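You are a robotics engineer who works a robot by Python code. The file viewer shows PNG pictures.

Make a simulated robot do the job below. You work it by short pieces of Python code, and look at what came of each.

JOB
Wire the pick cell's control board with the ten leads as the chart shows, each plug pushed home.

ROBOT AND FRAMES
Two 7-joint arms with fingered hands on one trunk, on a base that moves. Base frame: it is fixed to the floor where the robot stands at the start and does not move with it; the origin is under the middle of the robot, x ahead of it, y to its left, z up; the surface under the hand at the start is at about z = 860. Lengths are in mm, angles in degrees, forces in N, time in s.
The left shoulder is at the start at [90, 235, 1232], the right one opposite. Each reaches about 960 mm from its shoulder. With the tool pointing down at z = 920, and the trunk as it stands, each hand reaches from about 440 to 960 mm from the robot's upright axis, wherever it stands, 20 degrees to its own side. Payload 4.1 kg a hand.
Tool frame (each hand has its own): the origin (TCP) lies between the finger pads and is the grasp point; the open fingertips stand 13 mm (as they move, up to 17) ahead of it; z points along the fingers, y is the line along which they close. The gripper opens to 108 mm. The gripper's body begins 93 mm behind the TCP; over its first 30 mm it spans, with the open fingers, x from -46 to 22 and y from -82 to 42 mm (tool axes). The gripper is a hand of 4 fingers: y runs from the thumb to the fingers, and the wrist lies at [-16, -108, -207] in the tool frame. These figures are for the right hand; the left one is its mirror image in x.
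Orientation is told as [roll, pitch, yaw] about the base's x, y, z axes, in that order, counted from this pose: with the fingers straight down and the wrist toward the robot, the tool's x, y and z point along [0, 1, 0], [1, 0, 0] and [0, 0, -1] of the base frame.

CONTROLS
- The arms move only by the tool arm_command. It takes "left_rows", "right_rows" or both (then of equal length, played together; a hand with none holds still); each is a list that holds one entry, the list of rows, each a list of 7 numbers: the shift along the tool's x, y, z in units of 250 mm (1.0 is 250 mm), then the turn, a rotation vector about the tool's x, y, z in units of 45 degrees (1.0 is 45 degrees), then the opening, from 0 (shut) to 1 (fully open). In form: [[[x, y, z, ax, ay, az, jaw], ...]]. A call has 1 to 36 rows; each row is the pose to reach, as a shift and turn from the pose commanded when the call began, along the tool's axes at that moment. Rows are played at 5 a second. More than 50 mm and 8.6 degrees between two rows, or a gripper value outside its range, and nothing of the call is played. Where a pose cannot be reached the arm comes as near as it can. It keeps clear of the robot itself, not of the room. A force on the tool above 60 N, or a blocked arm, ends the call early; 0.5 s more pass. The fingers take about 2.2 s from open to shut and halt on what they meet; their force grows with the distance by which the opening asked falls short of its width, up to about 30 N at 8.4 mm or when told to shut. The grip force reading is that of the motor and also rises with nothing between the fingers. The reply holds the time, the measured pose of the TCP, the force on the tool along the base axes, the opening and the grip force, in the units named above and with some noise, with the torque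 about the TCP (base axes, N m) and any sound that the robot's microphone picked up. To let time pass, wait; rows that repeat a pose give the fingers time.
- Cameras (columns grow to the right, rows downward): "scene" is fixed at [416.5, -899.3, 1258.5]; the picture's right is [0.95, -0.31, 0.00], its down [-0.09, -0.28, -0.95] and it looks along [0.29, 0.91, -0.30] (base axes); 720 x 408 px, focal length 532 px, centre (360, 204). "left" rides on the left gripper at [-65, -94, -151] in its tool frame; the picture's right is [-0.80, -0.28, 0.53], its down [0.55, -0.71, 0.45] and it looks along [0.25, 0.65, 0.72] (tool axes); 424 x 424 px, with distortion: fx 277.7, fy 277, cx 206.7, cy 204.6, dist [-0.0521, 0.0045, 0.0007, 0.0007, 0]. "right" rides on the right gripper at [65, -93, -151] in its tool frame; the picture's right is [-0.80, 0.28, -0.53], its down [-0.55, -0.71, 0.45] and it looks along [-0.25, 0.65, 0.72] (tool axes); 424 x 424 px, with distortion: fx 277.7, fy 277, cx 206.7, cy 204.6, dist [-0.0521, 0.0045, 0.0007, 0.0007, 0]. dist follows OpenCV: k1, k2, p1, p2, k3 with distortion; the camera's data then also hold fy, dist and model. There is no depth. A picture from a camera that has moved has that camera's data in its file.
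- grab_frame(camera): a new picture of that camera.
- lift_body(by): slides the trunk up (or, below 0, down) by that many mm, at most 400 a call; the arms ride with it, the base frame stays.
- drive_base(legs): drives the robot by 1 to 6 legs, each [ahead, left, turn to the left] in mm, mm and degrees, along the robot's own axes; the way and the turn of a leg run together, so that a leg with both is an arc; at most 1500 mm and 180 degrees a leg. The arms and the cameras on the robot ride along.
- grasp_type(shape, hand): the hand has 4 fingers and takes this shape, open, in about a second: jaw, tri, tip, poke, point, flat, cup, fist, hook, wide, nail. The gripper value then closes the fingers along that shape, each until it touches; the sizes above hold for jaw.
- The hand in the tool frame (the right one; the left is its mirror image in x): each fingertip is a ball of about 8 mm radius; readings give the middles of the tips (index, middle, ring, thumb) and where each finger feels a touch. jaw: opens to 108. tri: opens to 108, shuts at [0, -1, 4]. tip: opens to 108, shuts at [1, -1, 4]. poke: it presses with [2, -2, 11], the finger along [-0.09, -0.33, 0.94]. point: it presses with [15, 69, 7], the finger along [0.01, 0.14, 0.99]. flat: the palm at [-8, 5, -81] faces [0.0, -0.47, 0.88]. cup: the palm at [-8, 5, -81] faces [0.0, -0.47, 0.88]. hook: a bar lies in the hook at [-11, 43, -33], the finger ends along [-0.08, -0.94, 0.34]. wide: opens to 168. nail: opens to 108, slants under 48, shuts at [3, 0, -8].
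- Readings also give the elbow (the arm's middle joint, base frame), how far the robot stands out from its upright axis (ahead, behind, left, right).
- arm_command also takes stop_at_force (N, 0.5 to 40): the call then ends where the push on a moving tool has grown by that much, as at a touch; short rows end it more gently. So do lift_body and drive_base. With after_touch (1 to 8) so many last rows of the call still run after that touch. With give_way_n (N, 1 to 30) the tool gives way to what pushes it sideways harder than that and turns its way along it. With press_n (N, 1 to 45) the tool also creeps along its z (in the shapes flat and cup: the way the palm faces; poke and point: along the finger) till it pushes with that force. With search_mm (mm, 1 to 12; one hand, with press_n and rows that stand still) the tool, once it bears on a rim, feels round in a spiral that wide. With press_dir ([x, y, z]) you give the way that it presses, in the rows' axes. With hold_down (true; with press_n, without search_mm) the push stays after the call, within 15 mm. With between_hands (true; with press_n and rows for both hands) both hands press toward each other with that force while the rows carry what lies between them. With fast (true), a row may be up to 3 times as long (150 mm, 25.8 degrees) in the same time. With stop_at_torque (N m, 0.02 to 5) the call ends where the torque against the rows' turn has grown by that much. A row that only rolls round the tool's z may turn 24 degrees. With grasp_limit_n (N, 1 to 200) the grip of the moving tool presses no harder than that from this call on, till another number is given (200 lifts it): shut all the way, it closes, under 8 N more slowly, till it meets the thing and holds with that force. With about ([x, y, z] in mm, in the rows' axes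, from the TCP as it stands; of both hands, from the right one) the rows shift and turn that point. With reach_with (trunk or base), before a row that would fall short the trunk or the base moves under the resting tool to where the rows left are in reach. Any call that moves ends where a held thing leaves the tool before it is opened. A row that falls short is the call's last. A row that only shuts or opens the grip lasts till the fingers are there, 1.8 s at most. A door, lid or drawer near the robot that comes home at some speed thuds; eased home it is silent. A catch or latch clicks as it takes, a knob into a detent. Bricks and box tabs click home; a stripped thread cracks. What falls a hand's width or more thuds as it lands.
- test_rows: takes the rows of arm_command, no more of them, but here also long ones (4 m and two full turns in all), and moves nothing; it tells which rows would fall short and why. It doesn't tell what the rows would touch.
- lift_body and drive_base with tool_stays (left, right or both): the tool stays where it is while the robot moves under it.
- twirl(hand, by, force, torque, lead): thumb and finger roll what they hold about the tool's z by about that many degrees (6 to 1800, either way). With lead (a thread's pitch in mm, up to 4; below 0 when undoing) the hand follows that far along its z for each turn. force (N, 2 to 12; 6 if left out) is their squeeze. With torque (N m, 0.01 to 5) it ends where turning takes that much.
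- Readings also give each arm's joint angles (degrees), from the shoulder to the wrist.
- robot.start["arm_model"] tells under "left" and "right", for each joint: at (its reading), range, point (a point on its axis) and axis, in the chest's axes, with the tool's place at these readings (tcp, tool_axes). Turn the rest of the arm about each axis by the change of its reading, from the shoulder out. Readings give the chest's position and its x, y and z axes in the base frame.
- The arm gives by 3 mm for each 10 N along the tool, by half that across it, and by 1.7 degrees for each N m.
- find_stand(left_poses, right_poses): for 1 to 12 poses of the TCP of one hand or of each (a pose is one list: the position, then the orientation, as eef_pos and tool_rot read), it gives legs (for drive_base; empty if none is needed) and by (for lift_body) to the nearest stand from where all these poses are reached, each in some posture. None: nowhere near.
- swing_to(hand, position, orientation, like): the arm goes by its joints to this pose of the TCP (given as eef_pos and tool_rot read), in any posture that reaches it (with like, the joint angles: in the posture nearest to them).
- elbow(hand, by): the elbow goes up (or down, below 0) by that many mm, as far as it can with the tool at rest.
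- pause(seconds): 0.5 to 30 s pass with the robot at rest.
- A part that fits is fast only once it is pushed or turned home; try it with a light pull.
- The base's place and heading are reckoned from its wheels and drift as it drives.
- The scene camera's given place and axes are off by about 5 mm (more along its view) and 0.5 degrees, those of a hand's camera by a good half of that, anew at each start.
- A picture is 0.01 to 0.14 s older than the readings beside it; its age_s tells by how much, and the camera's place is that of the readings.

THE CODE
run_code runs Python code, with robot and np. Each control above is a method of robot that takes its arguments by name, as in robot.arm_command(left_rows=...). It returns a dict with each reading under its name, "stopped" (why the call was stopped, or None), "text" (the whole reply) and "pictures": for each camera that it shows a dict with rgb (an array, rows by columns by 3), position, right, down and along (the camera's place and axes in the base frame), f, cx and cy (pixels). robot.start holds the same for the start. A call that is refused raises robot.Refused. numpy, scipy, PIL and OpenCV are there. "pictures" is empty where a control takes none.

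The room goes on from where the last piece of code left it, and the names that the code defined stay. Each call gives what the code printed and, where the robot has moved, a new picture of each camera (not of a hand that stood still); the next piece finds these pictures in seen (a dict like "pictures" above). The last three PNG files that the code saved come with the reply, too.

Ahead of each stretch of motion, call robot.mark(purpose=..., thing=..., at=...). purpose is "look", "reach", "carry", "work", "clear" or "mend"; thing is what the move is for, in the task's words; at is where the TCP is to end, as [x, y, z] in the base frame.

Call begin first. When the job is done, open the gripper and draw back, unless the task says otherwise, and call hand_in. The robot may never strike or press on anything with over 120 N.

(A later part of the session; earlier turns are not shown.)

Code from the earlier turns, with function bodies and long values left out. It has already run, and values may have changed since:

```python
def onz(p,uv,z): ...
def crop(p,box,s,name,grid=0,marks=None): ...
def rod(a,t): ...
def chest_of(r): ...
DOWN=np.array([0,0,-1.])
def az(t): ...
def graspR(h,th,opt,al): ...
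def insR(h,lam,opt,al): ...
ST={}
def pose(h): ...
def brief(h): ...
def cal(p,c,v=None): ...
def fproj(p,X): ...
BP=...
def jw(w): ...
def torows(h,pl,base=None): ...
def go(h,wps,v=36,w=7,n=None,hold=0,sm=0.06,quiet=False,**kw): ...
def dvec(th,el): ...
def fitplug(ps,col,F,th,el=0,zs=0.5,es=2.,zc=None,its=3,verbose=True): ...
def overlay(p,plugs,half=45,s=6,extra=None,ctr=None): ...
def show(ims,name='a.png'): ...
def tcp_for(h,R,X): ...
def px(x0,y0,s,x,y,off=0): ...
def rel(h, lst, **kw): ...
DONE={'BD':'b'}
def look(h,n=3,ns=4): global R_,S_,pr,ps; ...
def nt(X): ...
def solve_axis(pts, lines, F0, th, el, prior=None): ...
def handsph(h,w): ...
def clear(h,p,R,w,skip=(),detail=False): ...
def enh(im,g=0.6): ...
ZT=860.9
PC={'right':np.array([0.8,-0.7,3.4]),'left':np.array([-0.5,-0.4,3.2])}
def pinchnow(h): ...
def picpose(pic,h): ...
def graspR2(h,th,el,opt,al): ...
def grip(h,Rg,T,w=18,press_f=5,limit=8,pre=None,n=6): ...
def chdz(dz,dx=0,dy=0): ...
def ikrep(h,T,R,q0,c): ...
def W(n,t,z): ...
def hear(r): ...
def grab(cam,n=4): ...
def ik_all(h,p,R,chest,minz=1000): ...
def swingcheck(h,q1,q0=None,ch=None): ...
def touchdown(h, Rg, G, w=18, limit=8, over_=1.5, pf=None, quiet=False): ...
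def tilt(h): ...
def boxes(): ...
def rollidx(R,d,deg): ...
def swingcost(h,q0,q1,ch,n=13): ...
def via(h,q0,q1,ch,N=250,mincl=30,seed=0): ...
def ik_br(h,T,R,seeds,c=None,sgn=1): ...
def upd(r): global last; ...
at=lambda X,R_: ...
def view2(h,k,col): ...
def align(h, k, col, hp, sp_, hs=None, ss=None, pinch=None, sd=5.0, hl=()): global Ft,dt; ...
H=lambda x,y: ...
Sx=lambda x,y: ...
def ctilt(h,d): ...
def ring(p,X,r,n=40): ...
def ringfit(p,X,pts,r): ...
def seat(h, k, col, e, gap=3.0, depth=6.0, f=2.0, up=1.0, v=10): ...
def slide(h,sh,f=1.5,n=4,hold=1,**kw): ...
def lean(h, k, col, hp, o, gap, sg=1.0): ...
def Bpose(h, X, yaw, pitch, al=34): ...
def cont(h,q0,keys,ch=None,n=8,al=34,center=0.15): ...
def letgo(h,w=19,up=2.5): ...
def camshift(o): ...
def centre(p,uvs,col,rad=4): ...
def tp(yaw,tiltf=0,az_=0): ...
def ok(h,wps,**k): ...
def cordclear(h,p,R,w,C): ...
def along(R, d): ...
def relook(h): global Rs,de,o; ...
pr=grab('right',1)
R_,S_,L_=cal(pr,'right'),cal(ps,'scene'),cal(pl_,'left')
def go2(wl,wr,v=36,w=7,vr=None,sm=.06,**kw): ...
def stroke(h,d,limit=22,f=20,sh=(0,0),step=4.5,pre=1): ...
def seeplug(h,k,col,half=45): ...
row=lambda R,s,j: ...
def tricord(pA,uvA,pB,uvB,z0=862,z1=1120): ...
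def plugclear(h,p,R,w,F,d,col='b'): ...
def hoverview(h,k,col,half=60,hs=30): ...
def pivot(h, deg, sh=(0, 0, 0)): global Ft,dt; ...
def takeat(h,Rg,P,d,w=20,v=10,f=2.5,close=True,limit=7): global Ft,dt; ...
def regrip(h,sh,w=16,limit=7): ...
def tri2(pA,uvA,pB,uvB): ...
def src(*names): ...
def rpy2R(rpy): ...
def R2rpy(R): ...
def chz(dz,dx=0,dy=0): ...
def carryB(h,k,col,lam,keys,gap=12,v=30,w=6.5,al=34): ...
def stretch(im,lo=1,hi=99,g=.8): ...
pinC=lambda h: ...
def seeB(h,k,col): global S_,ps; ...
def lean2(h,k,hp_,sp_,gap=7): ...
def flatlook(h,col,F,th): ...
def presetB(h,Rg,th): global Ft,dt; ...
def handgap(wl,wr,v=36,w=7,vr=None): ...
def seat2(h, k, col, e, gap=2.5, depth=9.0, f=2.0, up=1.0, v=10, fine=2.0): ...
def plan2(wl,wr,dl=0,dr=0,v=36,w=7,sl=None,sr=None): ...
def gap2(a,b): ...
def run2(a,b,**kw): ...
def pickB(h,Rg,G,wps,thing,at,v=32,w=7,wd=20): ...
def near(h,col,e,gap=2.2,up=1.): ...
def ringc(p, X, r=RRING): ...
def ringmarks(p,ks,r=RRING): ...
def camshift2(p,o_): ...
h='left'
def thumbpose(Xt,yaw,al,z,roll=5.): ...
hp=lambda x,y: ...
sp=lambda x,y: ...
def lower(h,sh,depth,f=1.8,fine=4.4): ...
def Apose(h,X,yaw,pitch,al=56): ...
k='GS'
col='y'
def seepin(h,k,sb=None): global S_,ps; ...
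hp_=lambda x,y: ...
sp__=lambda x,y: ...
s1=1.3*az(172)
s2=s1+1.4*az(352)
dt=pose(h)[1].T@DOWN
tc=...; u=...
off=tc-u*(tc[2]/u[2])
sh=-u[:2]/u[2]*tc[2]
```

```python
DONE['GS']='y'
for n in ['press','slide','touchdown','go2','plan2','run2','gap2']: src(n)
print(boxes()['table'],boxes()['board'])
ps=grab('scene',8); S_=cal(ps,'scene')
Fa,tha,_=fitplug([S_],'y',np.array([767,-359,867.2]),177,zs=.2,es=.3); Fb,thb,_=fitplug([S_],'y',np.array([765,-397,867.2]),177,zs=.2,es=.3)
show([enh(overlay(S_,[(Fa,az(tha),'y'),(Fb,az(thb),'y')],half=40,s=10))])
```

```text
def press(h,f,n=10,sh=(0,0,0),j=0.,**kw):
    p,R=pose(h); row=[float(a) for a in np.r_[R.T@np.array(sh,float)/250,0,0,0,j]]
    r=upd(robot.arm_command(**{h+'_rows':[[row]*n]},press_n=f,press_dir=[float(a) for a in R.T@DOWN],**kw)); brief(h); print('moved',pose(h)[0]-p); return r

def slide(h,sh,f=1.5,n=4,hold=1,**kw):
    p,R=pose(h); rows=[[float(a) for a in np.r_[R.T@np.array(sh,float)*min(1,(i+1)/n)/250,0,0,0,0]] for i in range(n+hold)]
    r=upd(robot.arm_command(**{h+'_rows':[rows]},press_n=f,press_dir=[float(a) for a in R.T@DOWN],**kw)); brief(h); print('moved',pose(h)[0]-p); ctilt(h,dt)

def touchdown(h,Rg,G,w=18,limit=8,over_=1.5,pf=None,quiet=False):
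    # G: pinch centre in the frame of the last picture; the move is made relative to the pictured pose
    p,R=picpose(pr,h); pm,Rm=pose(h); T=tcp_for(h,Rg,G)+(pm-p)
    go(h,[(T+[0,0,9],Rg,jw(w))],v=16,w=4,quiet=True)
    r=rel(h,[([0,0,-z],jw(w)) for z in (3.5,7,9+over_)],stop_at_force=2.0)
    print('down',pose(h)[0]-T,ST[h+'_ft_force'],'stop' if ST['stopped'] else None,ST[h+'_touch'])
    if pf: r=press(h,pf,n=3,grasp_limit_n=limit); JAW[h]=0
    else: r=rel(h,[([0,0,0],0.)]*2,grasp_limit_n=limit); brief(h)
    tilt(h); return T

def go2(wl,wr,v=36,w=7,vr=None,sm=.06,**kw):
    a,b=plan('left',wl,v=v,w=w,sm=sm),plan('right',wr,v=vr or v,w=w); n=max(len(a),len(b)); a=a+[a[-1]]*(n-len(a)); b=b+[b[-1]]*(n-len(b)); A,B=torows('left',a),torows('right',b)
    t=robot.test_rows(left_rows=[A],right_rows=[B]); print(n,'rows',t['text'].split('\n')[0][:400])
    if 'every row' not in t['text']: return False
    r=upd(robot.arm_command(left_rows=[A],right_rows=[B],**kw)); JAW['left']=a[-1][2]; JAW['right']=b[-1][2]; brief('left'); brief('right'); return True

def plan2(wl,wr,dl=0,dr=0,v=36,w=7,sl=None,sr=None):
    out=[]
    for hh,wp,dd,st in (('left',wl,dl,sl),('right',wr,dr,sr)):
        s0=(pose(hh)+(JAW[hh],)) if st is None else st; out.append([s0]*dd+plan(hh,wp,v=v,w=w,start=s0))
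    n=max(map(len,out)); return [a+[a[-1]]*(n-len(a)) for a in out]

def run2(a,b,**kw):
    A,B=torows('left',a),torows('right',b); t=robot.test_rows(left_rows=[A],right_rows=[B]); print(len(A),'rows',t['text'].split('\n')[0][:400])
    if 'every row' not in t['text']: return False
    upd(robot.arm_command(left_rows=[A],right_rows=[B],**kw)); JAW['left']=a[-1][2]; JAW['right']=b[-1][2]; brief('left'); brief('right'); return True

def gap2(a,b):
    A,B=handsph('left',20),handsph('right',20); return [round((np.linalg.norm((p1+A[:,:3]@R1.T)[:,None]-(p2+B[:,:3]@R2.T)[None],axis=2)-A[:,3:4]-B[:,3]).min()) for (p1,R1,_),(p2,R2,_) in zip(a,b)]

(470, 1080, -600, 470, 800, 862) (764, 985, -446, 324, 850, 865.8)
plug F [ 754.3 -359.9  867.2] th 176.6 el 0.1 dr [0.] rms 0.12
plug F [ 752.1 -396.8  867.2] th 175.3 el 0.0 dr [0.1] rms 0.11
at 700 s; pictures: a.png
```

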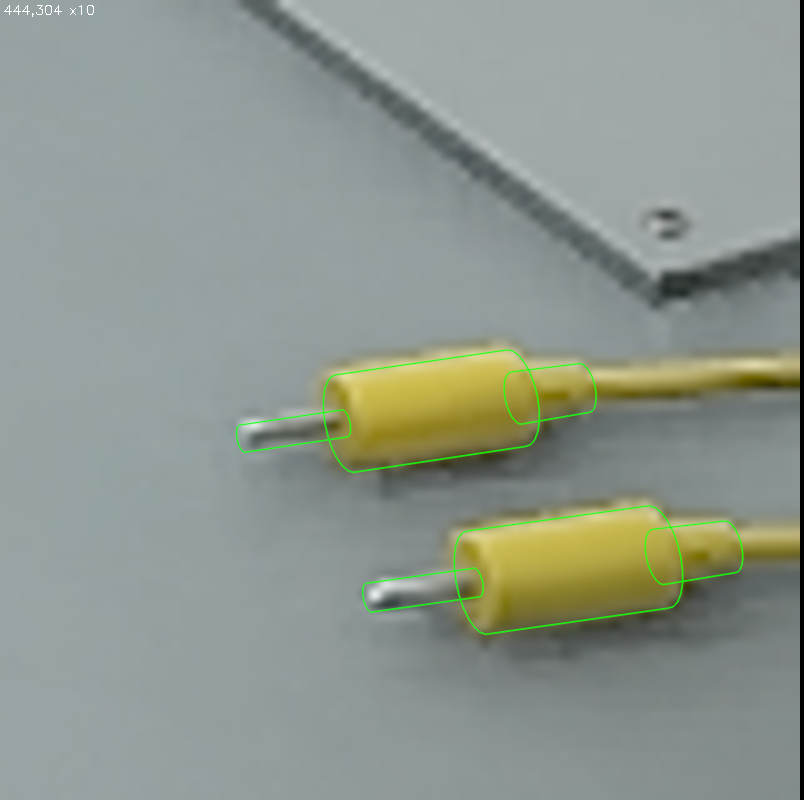

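```python
E=np.array([W(470,t,ZT) for t in np.arange(-560,-200,40.)]); uv=fproj(S_,E); print(np.c_[E[:,:2],uv])
im=crop(S_,(250,300,350,408),8,'c.png',marks=uv); show([enh(im)])
for nm,(FF,tt_),(FO,to) in [('a',(Fa,tha),(Fb,thb)),('b',(Fb,thb),(Fa,tha))]:
    Rg=graspR('right',tt_,'A',58); G=FF-15*az(tt_)+[0,0,4]; T=tcp_for('right',Rg,G)
    C=np.array([FO+14*az(to),FO-25*az(to)]); print(nm,R2rpy(Rg),clear('right',T,Rg,20,detail=True),'other plug',cordclear('right',T,Rg,20,C)[0]-4.1,ik_all('right',T,Rg,chest_of(ST))[:2])
Rg=graspR('right',186,'A',58); T=tcp_for('right',Rg,W(463,-420,867.2)); print(T,ik_all('right',T,Rg,chest_of(ST))[:3])
```

```text
[[ 540.1 -492.7  352.2  459.6]
 [ 534.8 -453.1  336.5  433.4]
 [ 529.5 -413.4  322.6  410.2]
 [ 524.2 -373.8  310.2  389.5]
 [ 518.9 -334.1  299.1  371. ]
 [ 513.6 -294.5  289.1  354.3]
 [ 508.3 -254.8  280.   339.2]
 [ 503.  -215.2  271.8  325.5]
 [ 497.7 -175.5  264.3  312.9]]
a [32.   0.  86.6] (2.0, 'table', [1.0, -18.0, 2.0]) other plug 2.6000000000000005 []
b [32.   0.  85.3] (2.0, 'table', [1.0, -18.0, 2.0]) other plug 3.1000000000000005 []
[ 517.  -353.9  869.7] [(45, [55, 71, -99, 82, -40, 70, 89], array([ 416., -559., 1247.])), (43, [51, 71, -93, 81, -44, 72, 91], array([ 409., -561., 1236.])), (41, [48, 70, -88, 81, -46, 74, 92], array([ 402., -563., 1226.]))]
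at 700 s; pictures: c.png, a.png
```

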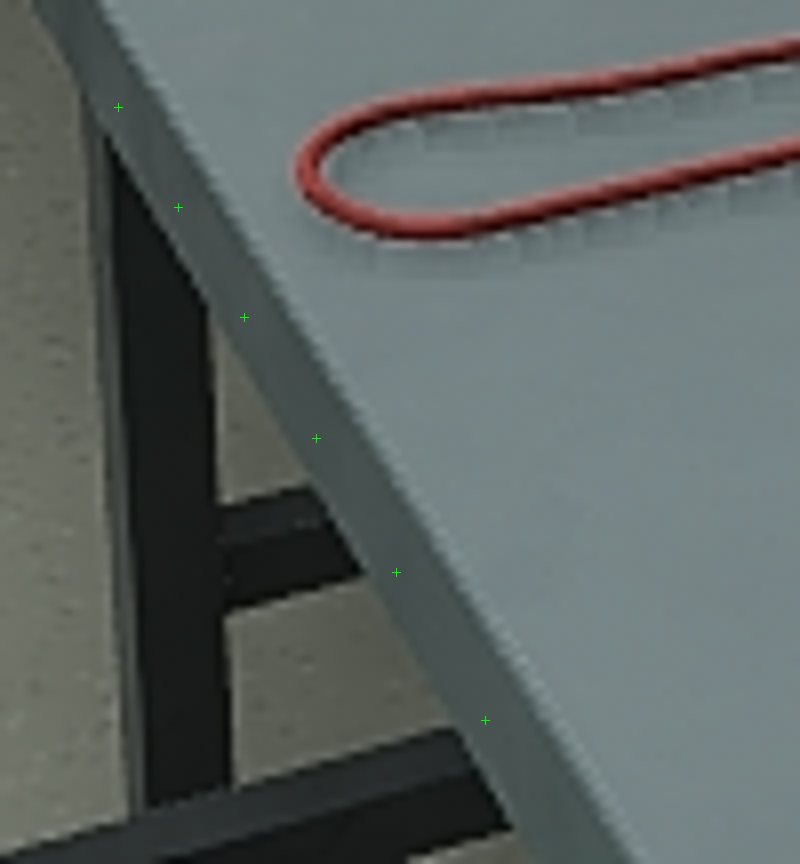

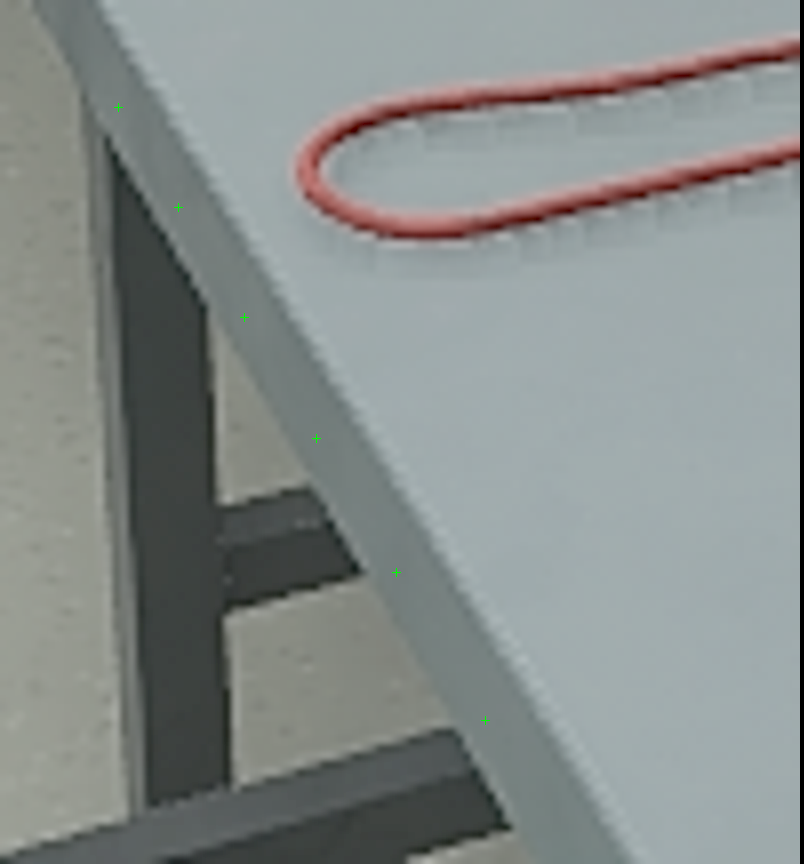

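```python
pts=np.array([px(250,300,8,x,y) for x,y in [(100,0),(285,295),(460,575),(650,864)]]); E=onz(S_,pts,ZT); print(E,[nt(x) for x in E])
ch=chest_of(ST)
for nm,(FF,tt_),(FO,to) in [('a',(Fa,tha),(Fb,thb)),('b',(Fb,thb),(Fa,tha))]:
  for al in [66,74,82,90]:
    Rg=graspR('right',tt_,'A',al); G=FF-15*az(tt_)+[0,0,4]; T=tcp_for('right',Rg,G)
    C=np.array([FO+14*az(to),FO-25*az(to)]); print(nm,al,clear('right',T,Rg,20,detail=True),'other %.1f'%(cordclear('right',T,Rg,20,C)[0]-4.1),ik_all('right',T,Rg,ch)[:1])
print(ST['right_joint angles'],pose('right')[0])
```

```text
[[ 500.1 -131.9  860.9]
 [ 516.2 -249.8  860.9]
 [ 528.1 -337.8  860.9]
 [ 539.4 -411.8  860.9]] [array([ 478.2, -197.1,  860.9]), array([ 478.5, -316. ,  860.9]), array([ 478.7, -404.9,  860.9]), array([ 480. , -479.7,  860.9])]
a 66 (2.1, 'table', [1.0, -18.0, 2.0]) other 2.6 []
a 74 (2.1, 'table', [1.0, -18.0, 2.0]) other 2.5 [(28, [56, 45, -53, 47, 113, -87, -77], array([ 513., -441., 1179.]))]
a 82 (2.1, 'table', [1.0, -18.0, 2.0]) other 2.5 [(40, [61, 53, -95, 42, -30, 71, 75], array([ 502., -473., 1211.]))]
a 90 (2.1, 'table', [1.0, -18.0, 2.0]) other 2.5 [(52, [60, 59, -95, 54, -30, 59, 72], array([ 480., -503., 1227.]))]
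b 66 (2.1, 'table', [1.0, -18.0, 2.0]) other 3.1 []
b 74 (2.1, 'table', [1.0, -18.0, 2.0]) other 3.1 [(25, [56, 45, -52, 39, 111, -90, -82], array([ 516., -438., 1181.]))]
b 82 (2.1, 'table', [1.0, -18.0, 2.0]) other 3.1 [(37, [52, 53, -54, 57, 114, -78, -80], array([ 479., -488., 1187.]))]
b 90 (2.1, 'table', [1.0, -18.0, 2.0]) other 3.1 [(48, [59, 60, -94, 50, -28, 62, 69], array([ 472., -510., 1224.]))]
[93.9, 84.9, -130.3, 97.4, -2.3, 28.1, 41.9] [ 748.7 -384.9 1037.8]
at 700 s; pictures: none, as the robot has not moved
```

```python
p,R=pose('left')
wl=[(p+45*az(172)+[0,0,22],R,jw(22)),(np.array([740,140,985.]),insR('left',168,'A',56),jw(24))]
Rg=graspR('right',tha,'A',85); G=Fa-15*az(tha)+[0,0,4]; Th=tcp_for('right',Rg,G+[0,0,24])
wr=[(Th,Rg,jw(19))]
a,b=plan2(wl,wr,v=30,w=6); print(gap2(a,b)); print([clear('left',x,y,20,('plugGS','cordGS'),True)[:2] for x,y,j in a]); print([clear('right',x,y,20,(),True)[:2] for x,y,j in b])
A,B=torows('left',a),torows('right',b); t=robot.test_rows(left_rows=[A],right_rows=[B]); print(t['text'].split('\n')[0])
if 'every row' in t['text']:
    robot.mark(purpose='clear',thing='yellow plug in GATE SENSOR: SIGNAL',at=[740.,140.,985.])
    letgo('left',20,up=4.5)
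    robot.mark(purpose='reach',thing='plug of the last yellow lead',at=[float(x) for x in Th])
    a,b=plan2(wl,wr,v=30,w=6); run2(a,b)
    h='right'; Fa,tha=flatlook(h,'y',Fa,tha)
```

```text
[440, 431, 419, 411, 407, 407, 412, 418, 420]
[(3.0, 'G'), (9.9, 'G'), (19.0, 'G'), (30.7, 'G'), (52.4, 'G'), (59.9, 'ctrl'), (64.9, 'ctrl'), (73.0, 'ctrl'), (76.7, 'ctrl')]
[(159.3, 'table'), (141.9, 'table'), (118.7, 'table'), (95.5, 'table'), (72.4, 'table'), (49.2, 'table'), (31.9, 'table'), (26.1, 'table'), (26.1, 'table')]
every row is in reach
released [0.4, 0.3, 0.6] None
9 rows every row is in reach
t 704.9 left pos [740.2, 139.6, 984.6] rot [55.7, -0.3, -101.8] F [0.3, -0.8, 0.0] T [0.0, -0.02, 0.02] open 23.7 grip 0.0 q [53.6, 66.9, -82.1, 106.4, -64.6, -0.6, 68.9] tips [-0.3, 19.3, 4.3] [0.3, -20.3, 2.9] stopped None
   >> left joints allow a turn about the tool's z of: [240.0, -160.0]
   >> right joints allow a turn about the tool's z of: [250.0, -50.0]
t 704.9 right pos [770.2, -360.8, 897.4] rot [4.8, 0.1, 86.4] F [0.0, 0.8, 0.8] T [-0.01, 0.0, 0.0] open 18.4 grip 0.1 q [75.7, 58.3, -124.5, 58.3, -5.3, 58.2, 64.2] tips [-1.0, 16.8, 4.4] [-1.7, -17.0, 2.8] stopped None
   >> left joints allow a turn about the tool's z of: [240.0, -160.0]
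   >> right joints allow a turn about the tool's z of: [250.0, -50.0]
plug F [ 754.1 -366.1  873.9] th 212.2 el 30.5 dr [-1.4  0.9] rms 0.31
plug F [ 755.7 -365.8  876.4] th 219.2 el 45.0 dr [0.1] rms 1.07
at 705 s; pictures: scene, right, left, a.png
```

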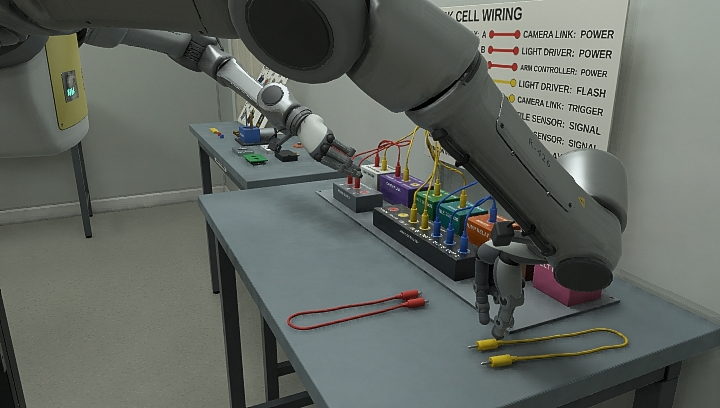

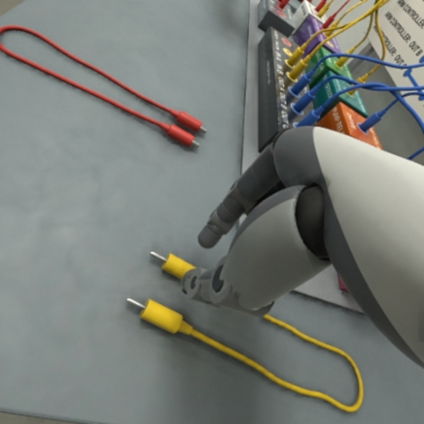

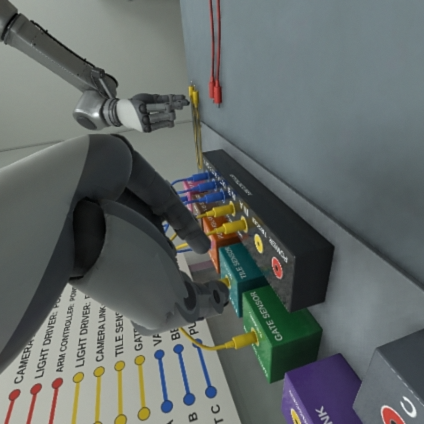

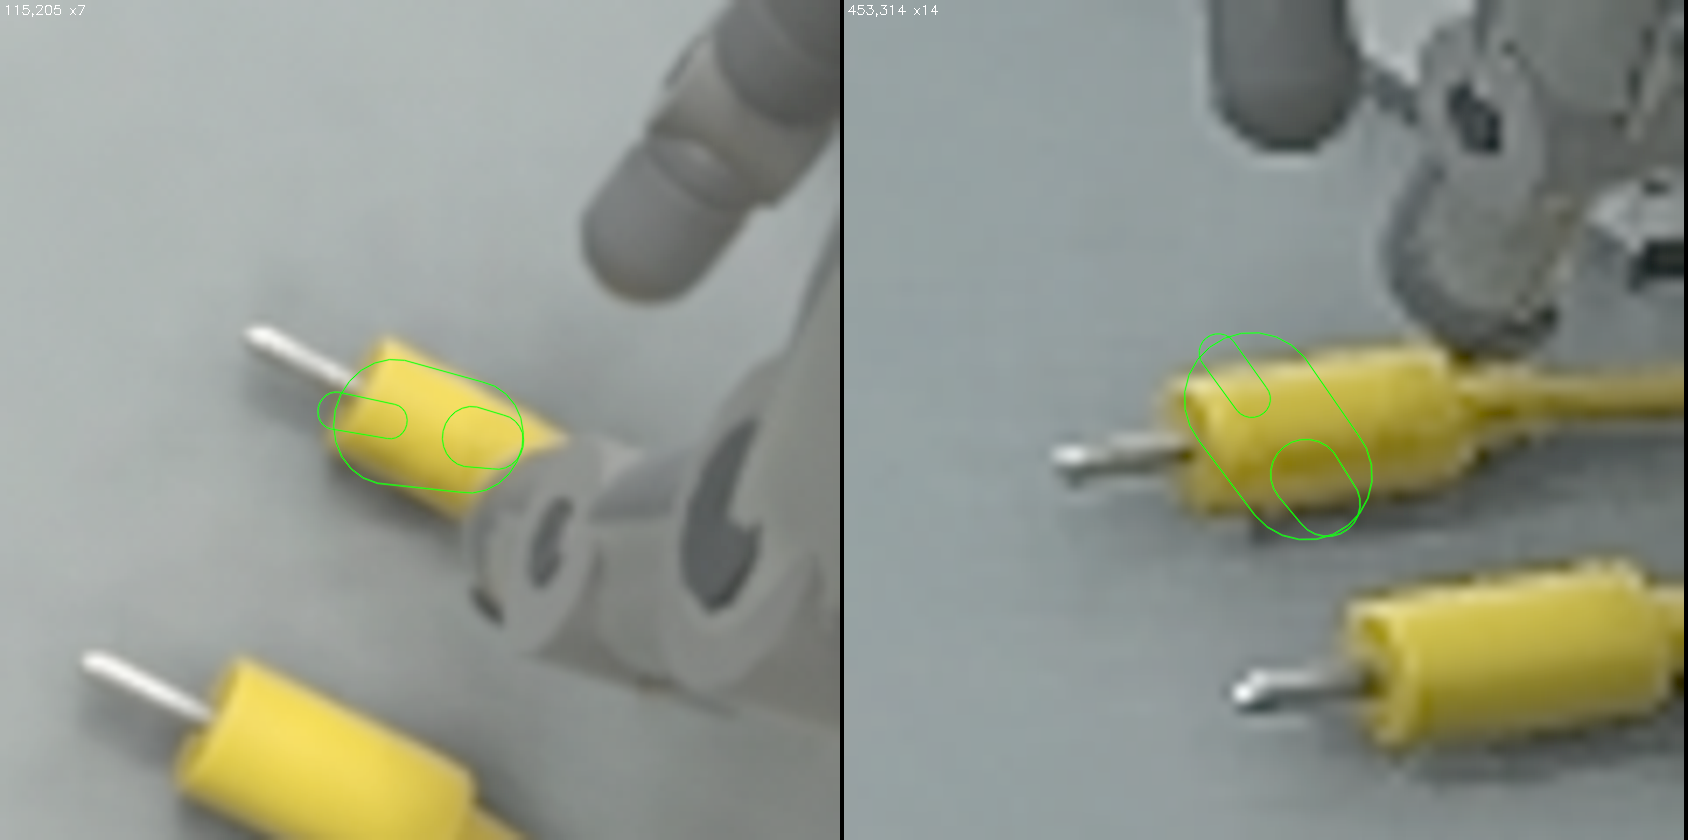

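```python
Fa,tha=np.array([754.3,-359.9,867.2]),176.6
Fb2,thb2,_=fitplug([R_],'y',Fb,thb,zs=.3,es=.5); sh=Fb2-Fb; print(sh)
show([enh(overlay(R_,[(Fa+sh,az(tha),'y'),(Fb2,az(thb2),'y')],half=70,s=6))])
```

```text
plug F [ 751.3 -397.7  867.4] th 176.4 el 0.5 dr [0.3] rms 0.08
[-0.8 -0.9  0.2]
at 705 s; pictures: a.png
```

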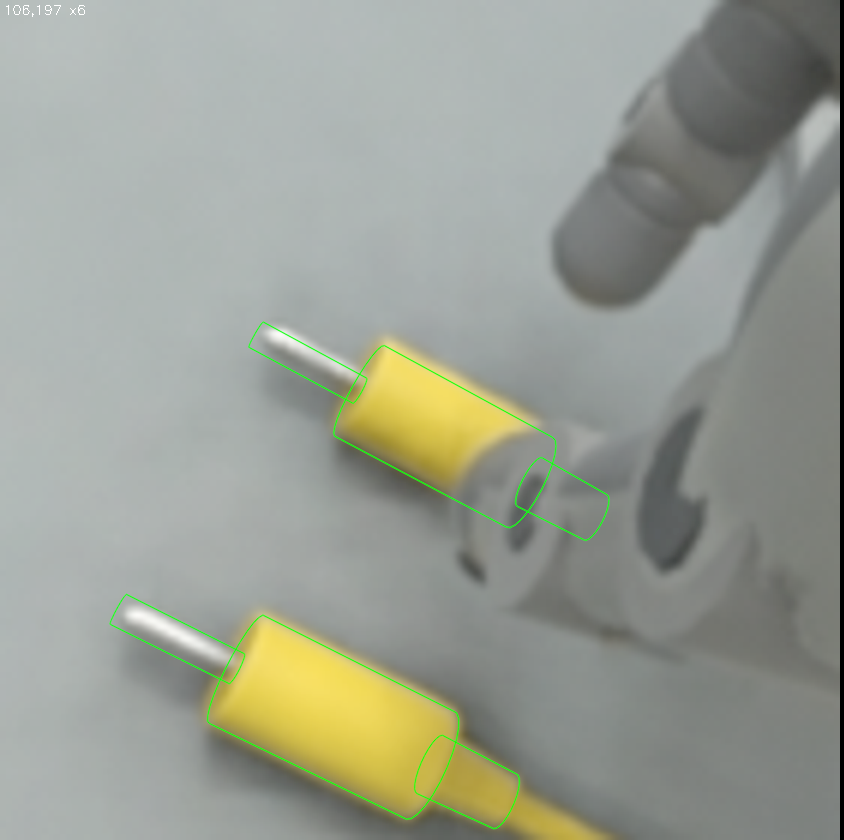

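```python
Fa=Fa+sh+[0,.4,0]; Rg=graspR(h,tha,'A',85); G=Fa-13.5*az(tha); G[2]=870.8; dt=Rg.T@az(tha)
robot.mark(purpose='reach',thing='plug of the last yellow lead',at=[float(x) for x in tcp_for(h,Rg,G)])
touchdown(h,Rg,G,w=18,limit=5,pf=2.5); ctilt(h,dt)
look(h,2,4); show([enh(overlay(R_,[(Fa,az(tha),'y')],half=60,s=7)),enh(overlay(S_,[(Fa,az(tha),'y')],half=30,s=14))])
```

```text
down [ 1.7 -0.8  1.3] [0.0, -0.1, 0.0] stop [[3.8, 18.6, 13.1], None, None, None]
t 709.4 right pos [769.0, -363.4, 873.1] rot [4.8, 0.1, 86.4] F [-1.0, -1.8, 2.3] T [0.02, 0.01, -0.03] open 7.8 grip 4.6 q [72.6, 56.4, -123.7, 55.4, -4.4, 58.2, 62.4] tips [1.2, 10.2, 4.2] [-0.2, -13.5, 2.7] stopped None
   >> right_touch: [[0.9, 6.0, 6.6], -, -, [-0.5, -6.8, 5.1]]
   >> right joints allow a turn about the tool's z of: [250.0, -40.0]
moved [-0.3 -0.5 -0.2]
contact vec idx [-0.3 -4.2  2.4] thumb [-0.3  6.7  2.4] touch dist 13.0 tips 23.8
tilt idx 30 thumb 20 mean 25 | axial -0.1 -0.1 | touch dist 13.0 tips 23.8
at 709 s; pictures: scene, right, a.png
```

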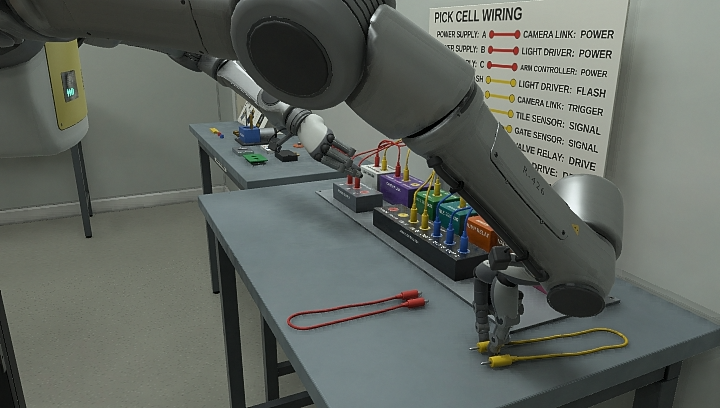

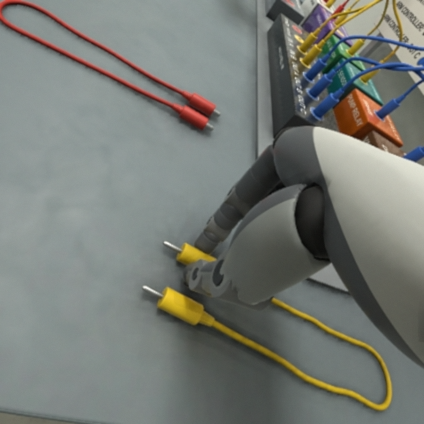

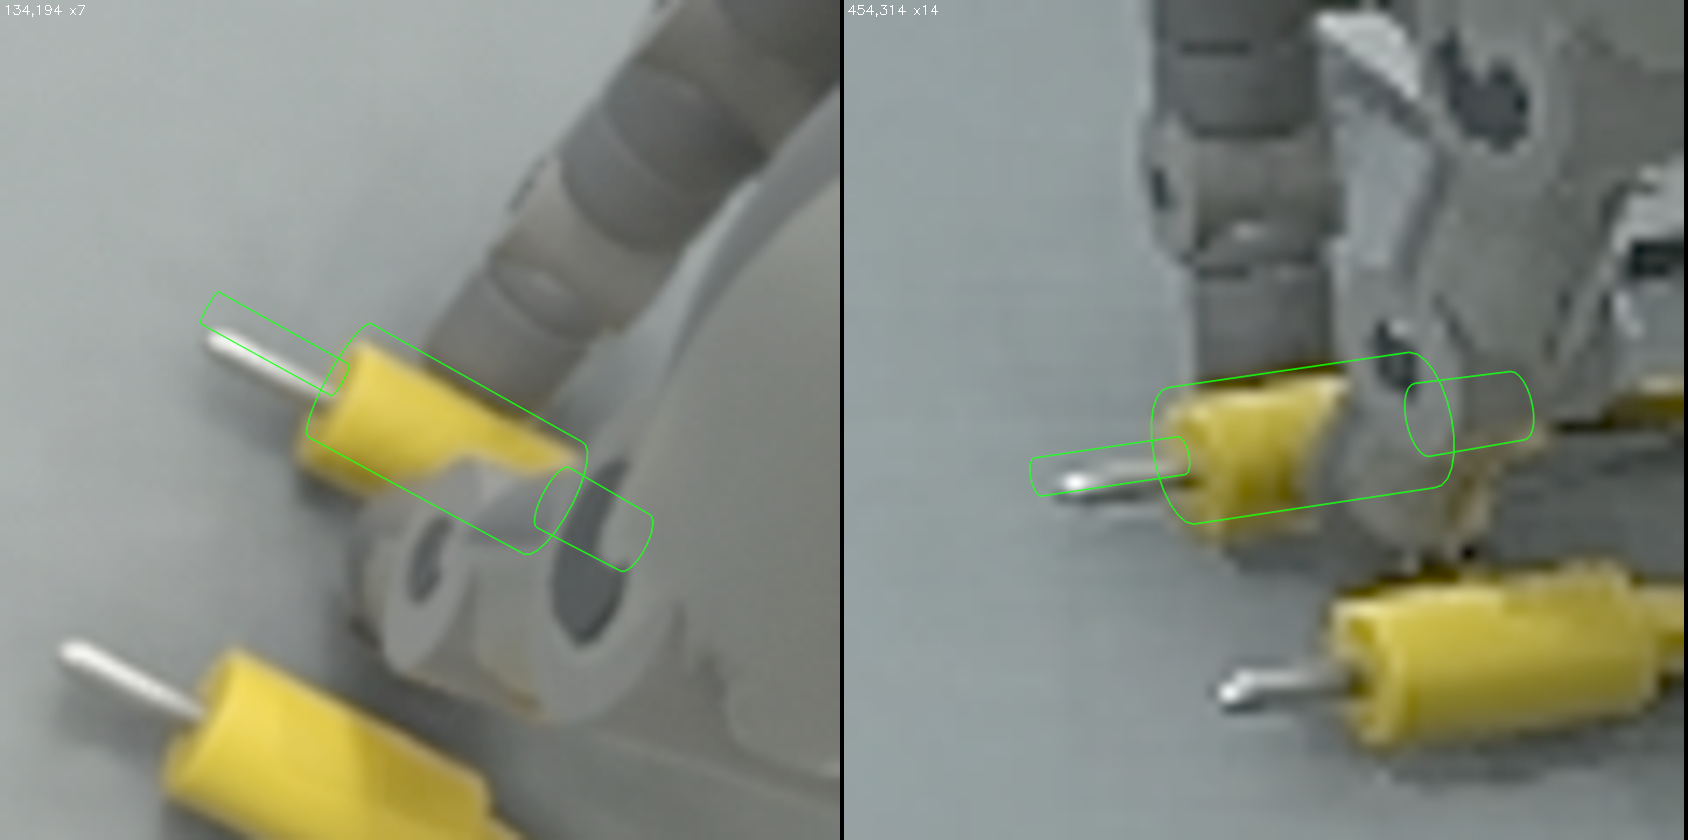

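```python
p,R=pose(h); X=W(494,-405,p[2]); print(X); R2=rod([0,0,1.],np.radians(9.5))@R
wps=[(X,R2,0.)]
if ok(h,wps,v=24):
    robot.mark(purpose='carry',thing='yellow plug to the table edge, to get the fingers round it',at=[float(x) for x in W(472,-405,p[2])])
    go(h,wps,v=24,press_n=1.5,press_dir=[float(a) for a in R.T@DOWN]); ctilt(h,dt)
    look(h,3,4); p,R=picpose(pr,h); Fa=p+R@PC[h]+14*(R@dt); Fa[2]=867.2
    show([enh(overlay(R_,[(Fa,R@dt,'y')],half=70,s=6,extra=[W(479,t,ZT) for t in range(-460,-360,10)])),enh(overlay(S_,[(Fa,R@dt,'y')],half=42,s=10,extra=[W(479,t,ZT) for t in range(-460,-360,10)]))])
```

```text
[ 543.4 -335.9  873.1]
12 rows: every row is in reach
t 712.3 right pos [540.7, -336.6, 873.0] rot [5.2, -0.2, 96.0] F [0.6, 0.3, 0.8] T [0.0, -0.02, 0.0] open 7.9 grip 4.9 q [72.7, 79.3, -125.8, 102.4, -24.5, 35.0, 61.8] tips [1.2, 10.2, 4.2] [0.1, -14.0, 3.5] stopped None
   >> right_touch: [[0.0, 4.4, 5.8], -, -, [-0.4, -7.0, 4.8]]
   >> right joints allow a turn about the tool's z of: [180.0, -250.0]
   err [-2.7 -0.7 -0.1] ang 0.5
tilt idx 16 thumb 11 mean 14 | axial -1.1 -0.4 | touch dist 11.5 tips 24.2
at 712 s; pictures: scene, right, a.png
```

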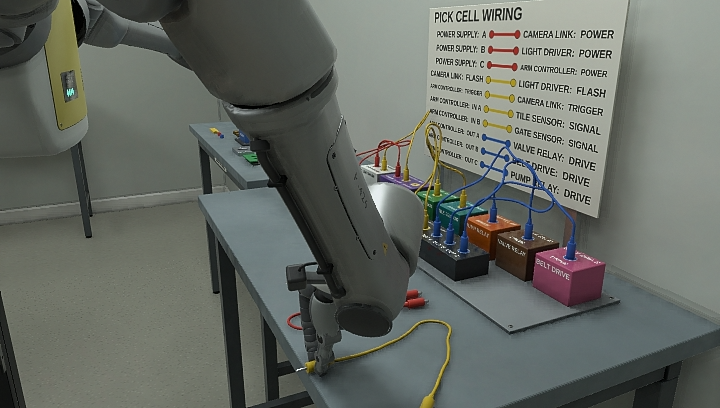

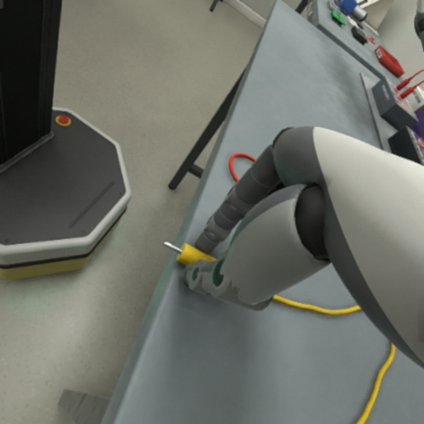

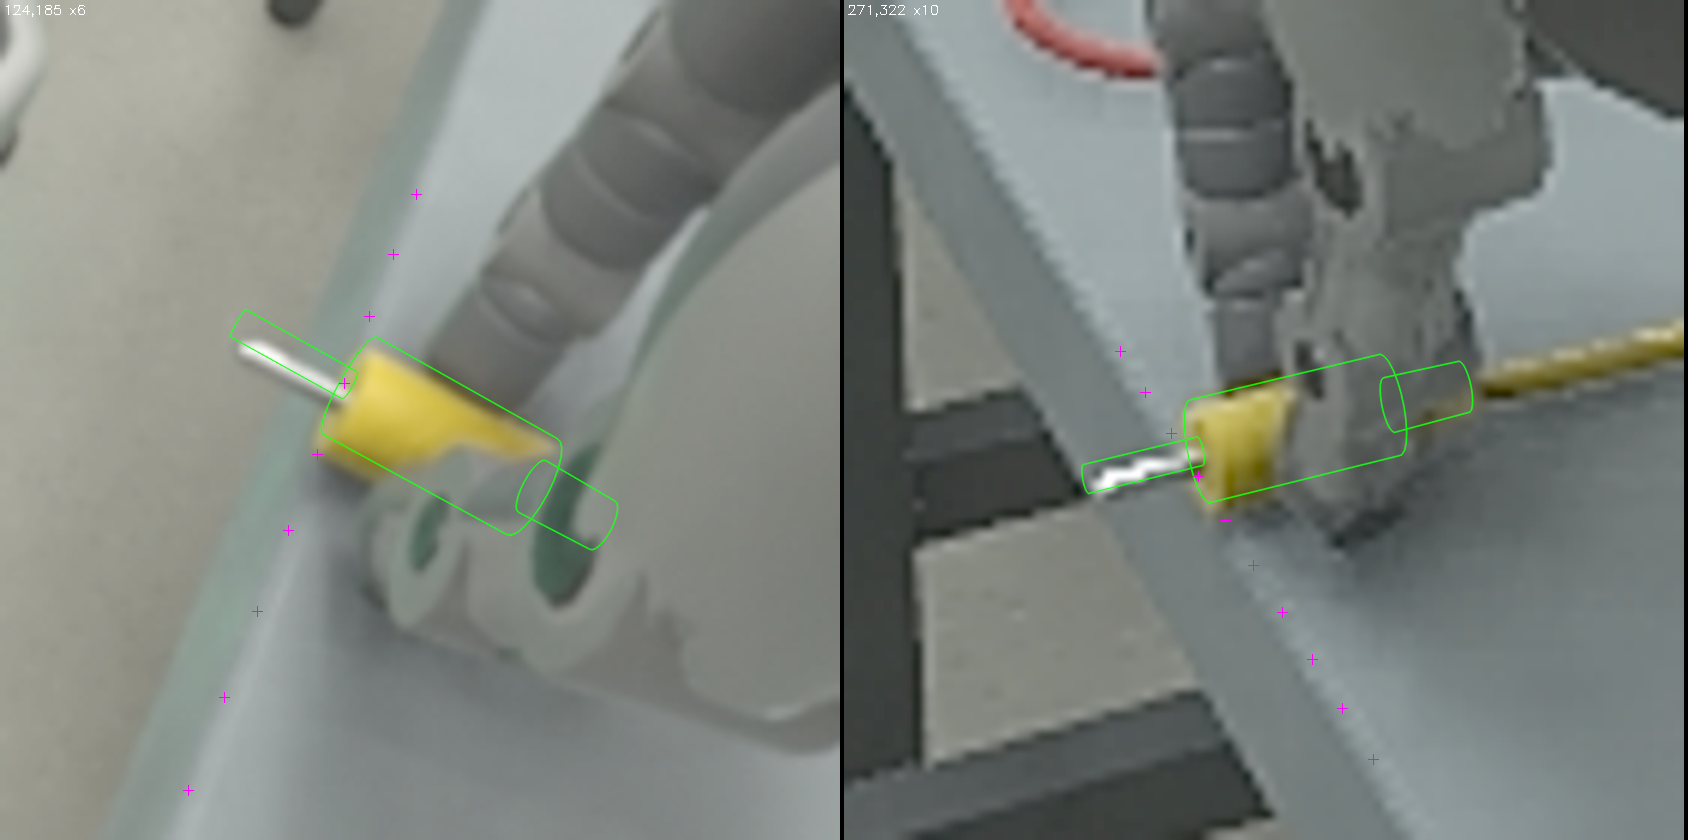

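```python
p,R=pose(h); d=R@dt; tha=np.degrees(np.arctan2(d[1],d[0]))%360; print(tha)
X=p+21*az(187); Xp=X+R@PC[h]; R2=graspR(h,tha,'A',60)
rel(h,[(10*az(187),0.),(21*az(187),0.),(21*az(187),jw(19))]); brief(h)
wps=[(tcp_for(h,R2,Xp+[0,0,3]),R2,jw(19))]
print(clear(h,wps[0][0],R2,19,detail=True))
look(h,3,4); Fa=Fa+21*az(187)
show([enh(overlay(R_,[(Fa,az(tha),'y')],half=70,s=6,extra=[W(479,t,ZT) for t in range(-460,-360,10)])),enh(overlay(S_,[(Fa,az(tha),'y')],half=42,s=10,extra=[W(479,t,ZT) for t in range(-460,-360,10)]))])
```

```text
186.00069813311853
t 714.4 right pos [521.6, -338.7, 871.9] rot [5.2, -0.2, 96.0] F [0.0, -0.2, 0.3] T [0.01, 0.02, 0.03] open 17.8 grip 0.1 q [71.8, 81.3, -126.3, 105.0, -25.9, 33.6, 61.4] tips [-0.1, 18.1, 4.4] [-1.4, -18.8, 2.2] stopped None
   >> right joints allow a turn about the tool's z of: [180.0, -250.0]
(3.5, 'table', [1.0, -18.0, 2.0])
at 714 s; pictures: scene, right, a.png
```

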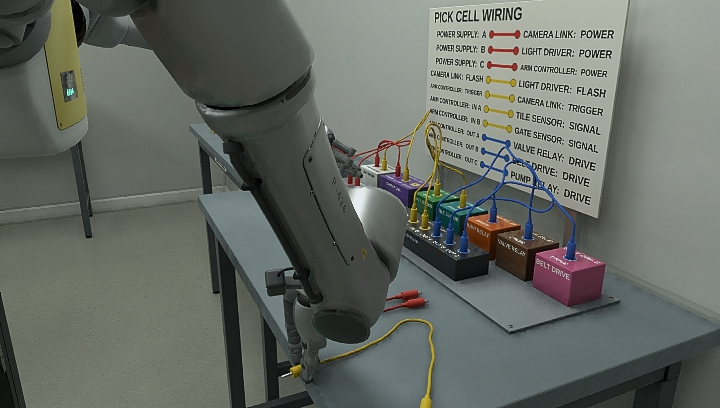

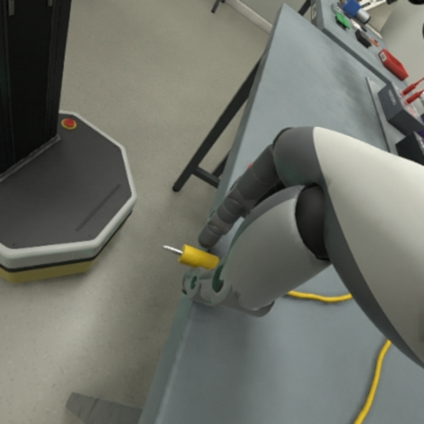

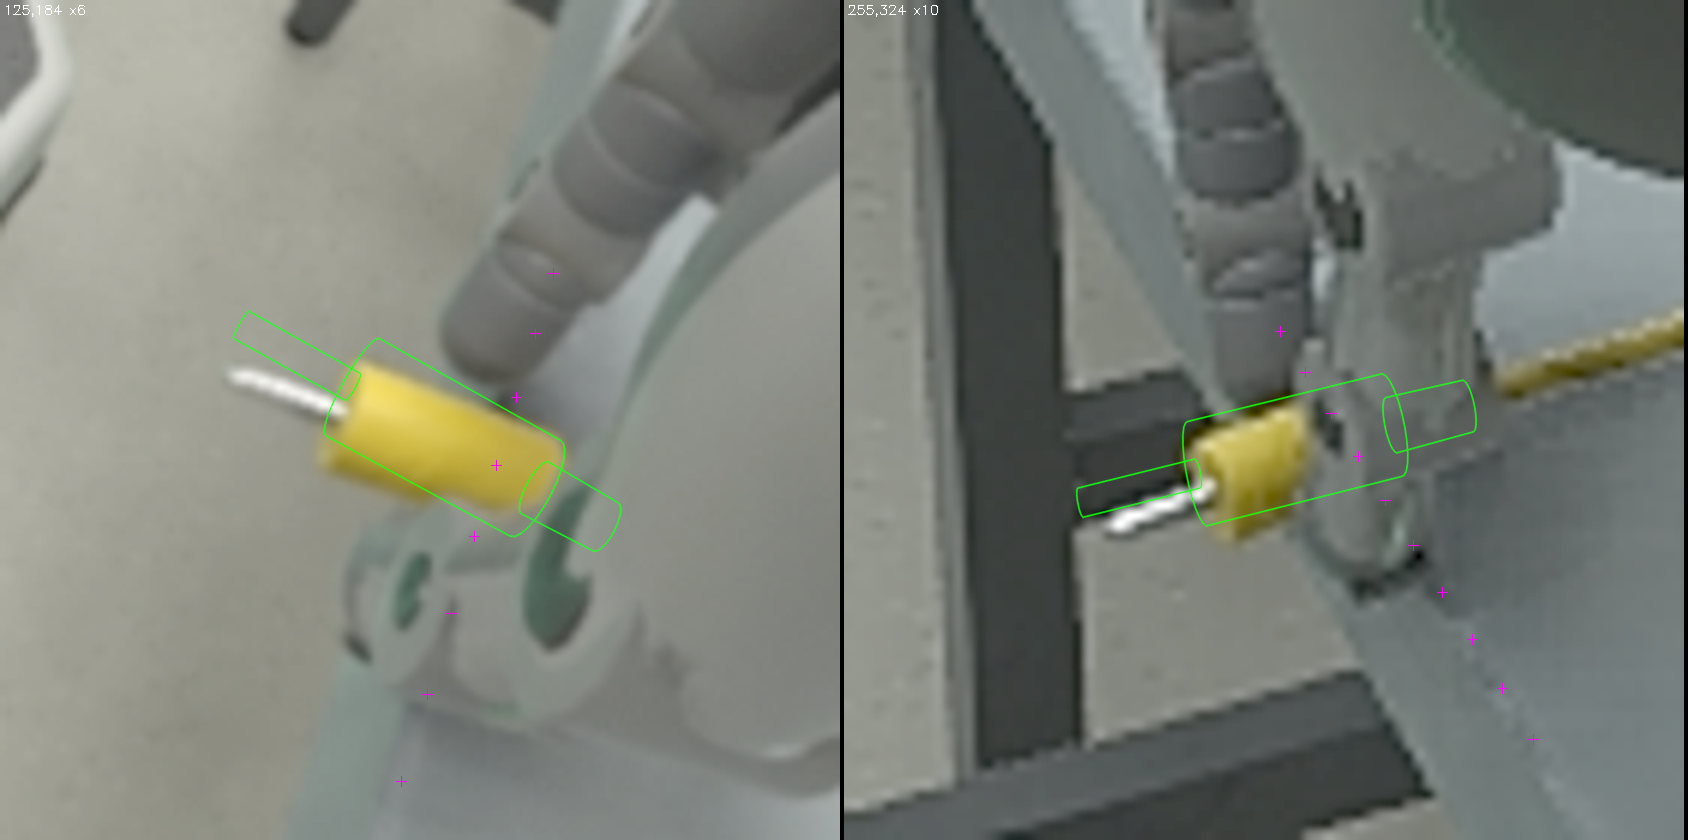

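```python
hp_=lambda x,y:px(125,184,6,x,y); sp__=lambda x,y:px(255,324,10,x,y,844)
F,th,el=solve_axis([(R_,14.7,hp_(224,373),.5),(R_,0,hp_(342,412),.4),(R_,-25,hp_(543,483),.8),(S_,14.7,sp__(1102,531),.6),(S_,0,sp__(1210,488),.6)],[],Fa,192,0,prior=lambda F,d:[((F-22*d)[2]-867.2)/.6])
d=dvec(th,el); print(nt(F),nt(F-14*d))
tb=boxes; 
show([enh(overlay(R_,[(F,d,'y')],half=70,s=6)),enh(overlay(S_,[(F,d,'y')],half=42,s=10))])
P=F-13*d; Rg=graspR2(h,th,el,'A',58); T=tcp_for(h,Rg,P); A=handsph(h,19); X=T+A[:,:3]@Rg.T; n_=X@az(BP[0]); dd=np.hypot(np.maximum(477.5-n_,0),np.maximum(X[:,2]-ZT,0))-A[:,3]; i=np.argsort(dd)[:4]; print(dd[i],A[i]); print(ok(h,[(T,Rg,jw(19))]))
```

```text
F [ 507.4 -342.5  866.9] th,el [196.   -1.4] sd [0.2 0.6 0.8 1.4 1.9] res [-0.1 -0.4  0.9  0.7 -1.  -0.5 -0.5  0.4 -0.2  0.3  0.3]
[ 457.4 -406.8  866.9] [ 471.3 -404.8  867.2]
[0.2 1.9 3.7 4.3] [[  1.  -18.    2.    8.5]
 [  1.  -24.    5.    5. ]
 [  0.8 -19.1  -4.5   9.4]
 [  1.   16.5   2.5   7.5]]
6 rows: every row is in reach
True
at 714 s; pictures: scene, a.png
```

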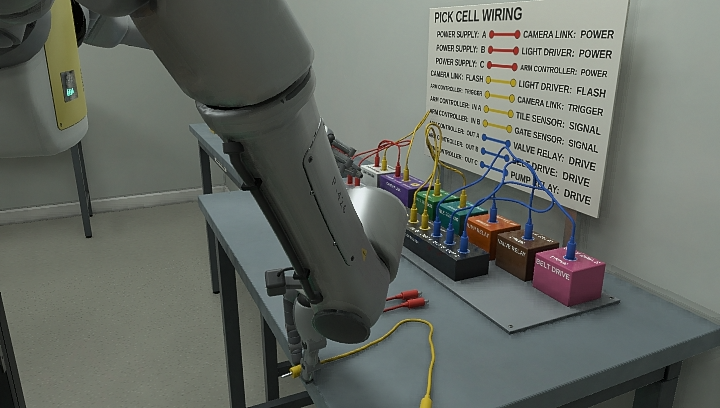

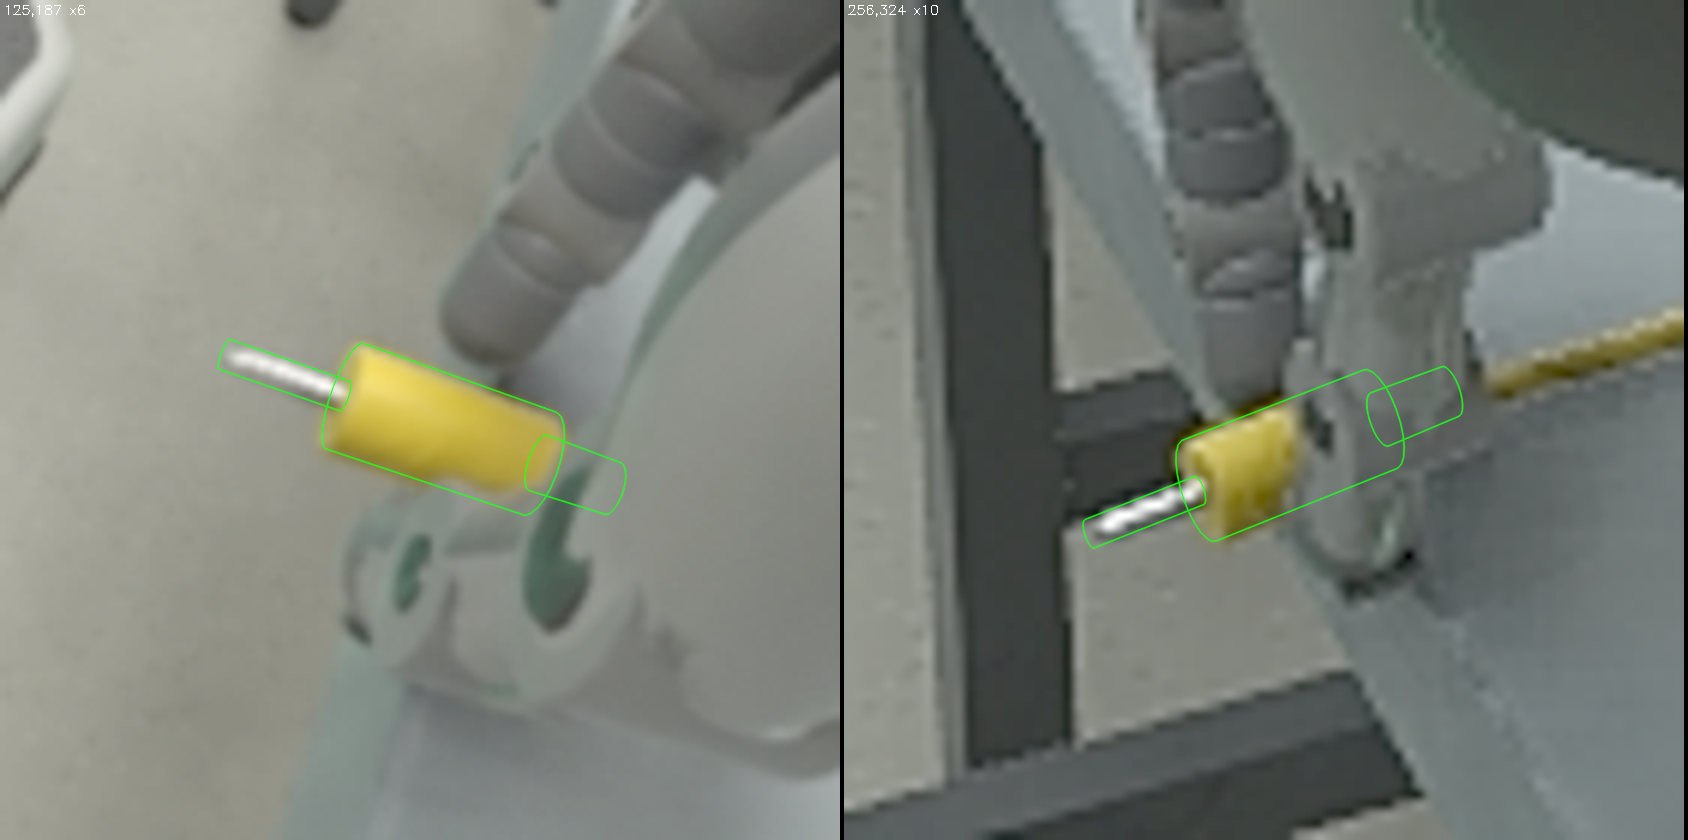

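```python
Rg=graspR2(h,192,0,'A',58); de=np.zeros(3); P=F-13*d
robot.mark(purpose='reach',thing='overhanging yellow plug',at=[float(x) for x in tcp_for(h,Rg,P)])
p,R=picpose(pr,h); pm,_=pose(h)
go(h,[(tcp_for(h,Rg,P+[0,0,5])+pm-p,Rg,jw(22))],w=6.5)
look(h,3,4)
show([enh(overlay(R_,[(F,d,'y')],half=70,s=6)),enh(overlay(S_,[(F,d,'y')],half=42,s=10))])
```

```text
t 716.1 right pos [522.2, -339.4, 874.6] rot [31.9, -0.2, 101.9] F [0.1, -0.2, 0.4] T [0.01, 0.02, 0.0] open 19.5 grip 0.0 q [72.2, 66.6, -124.9, 85.2, -28.3, 63.7, 78.4] tips [0.6, 18.4, 5.2] [-1.0, -19.5, 2.7] stopped None
   >> right joints allow a turn about the tool's z of: [60.0, -280.0]
   err [-0.6 -0.6  2.1] ang 0.2
at 716 s; pictures: scene, right, a.png
```

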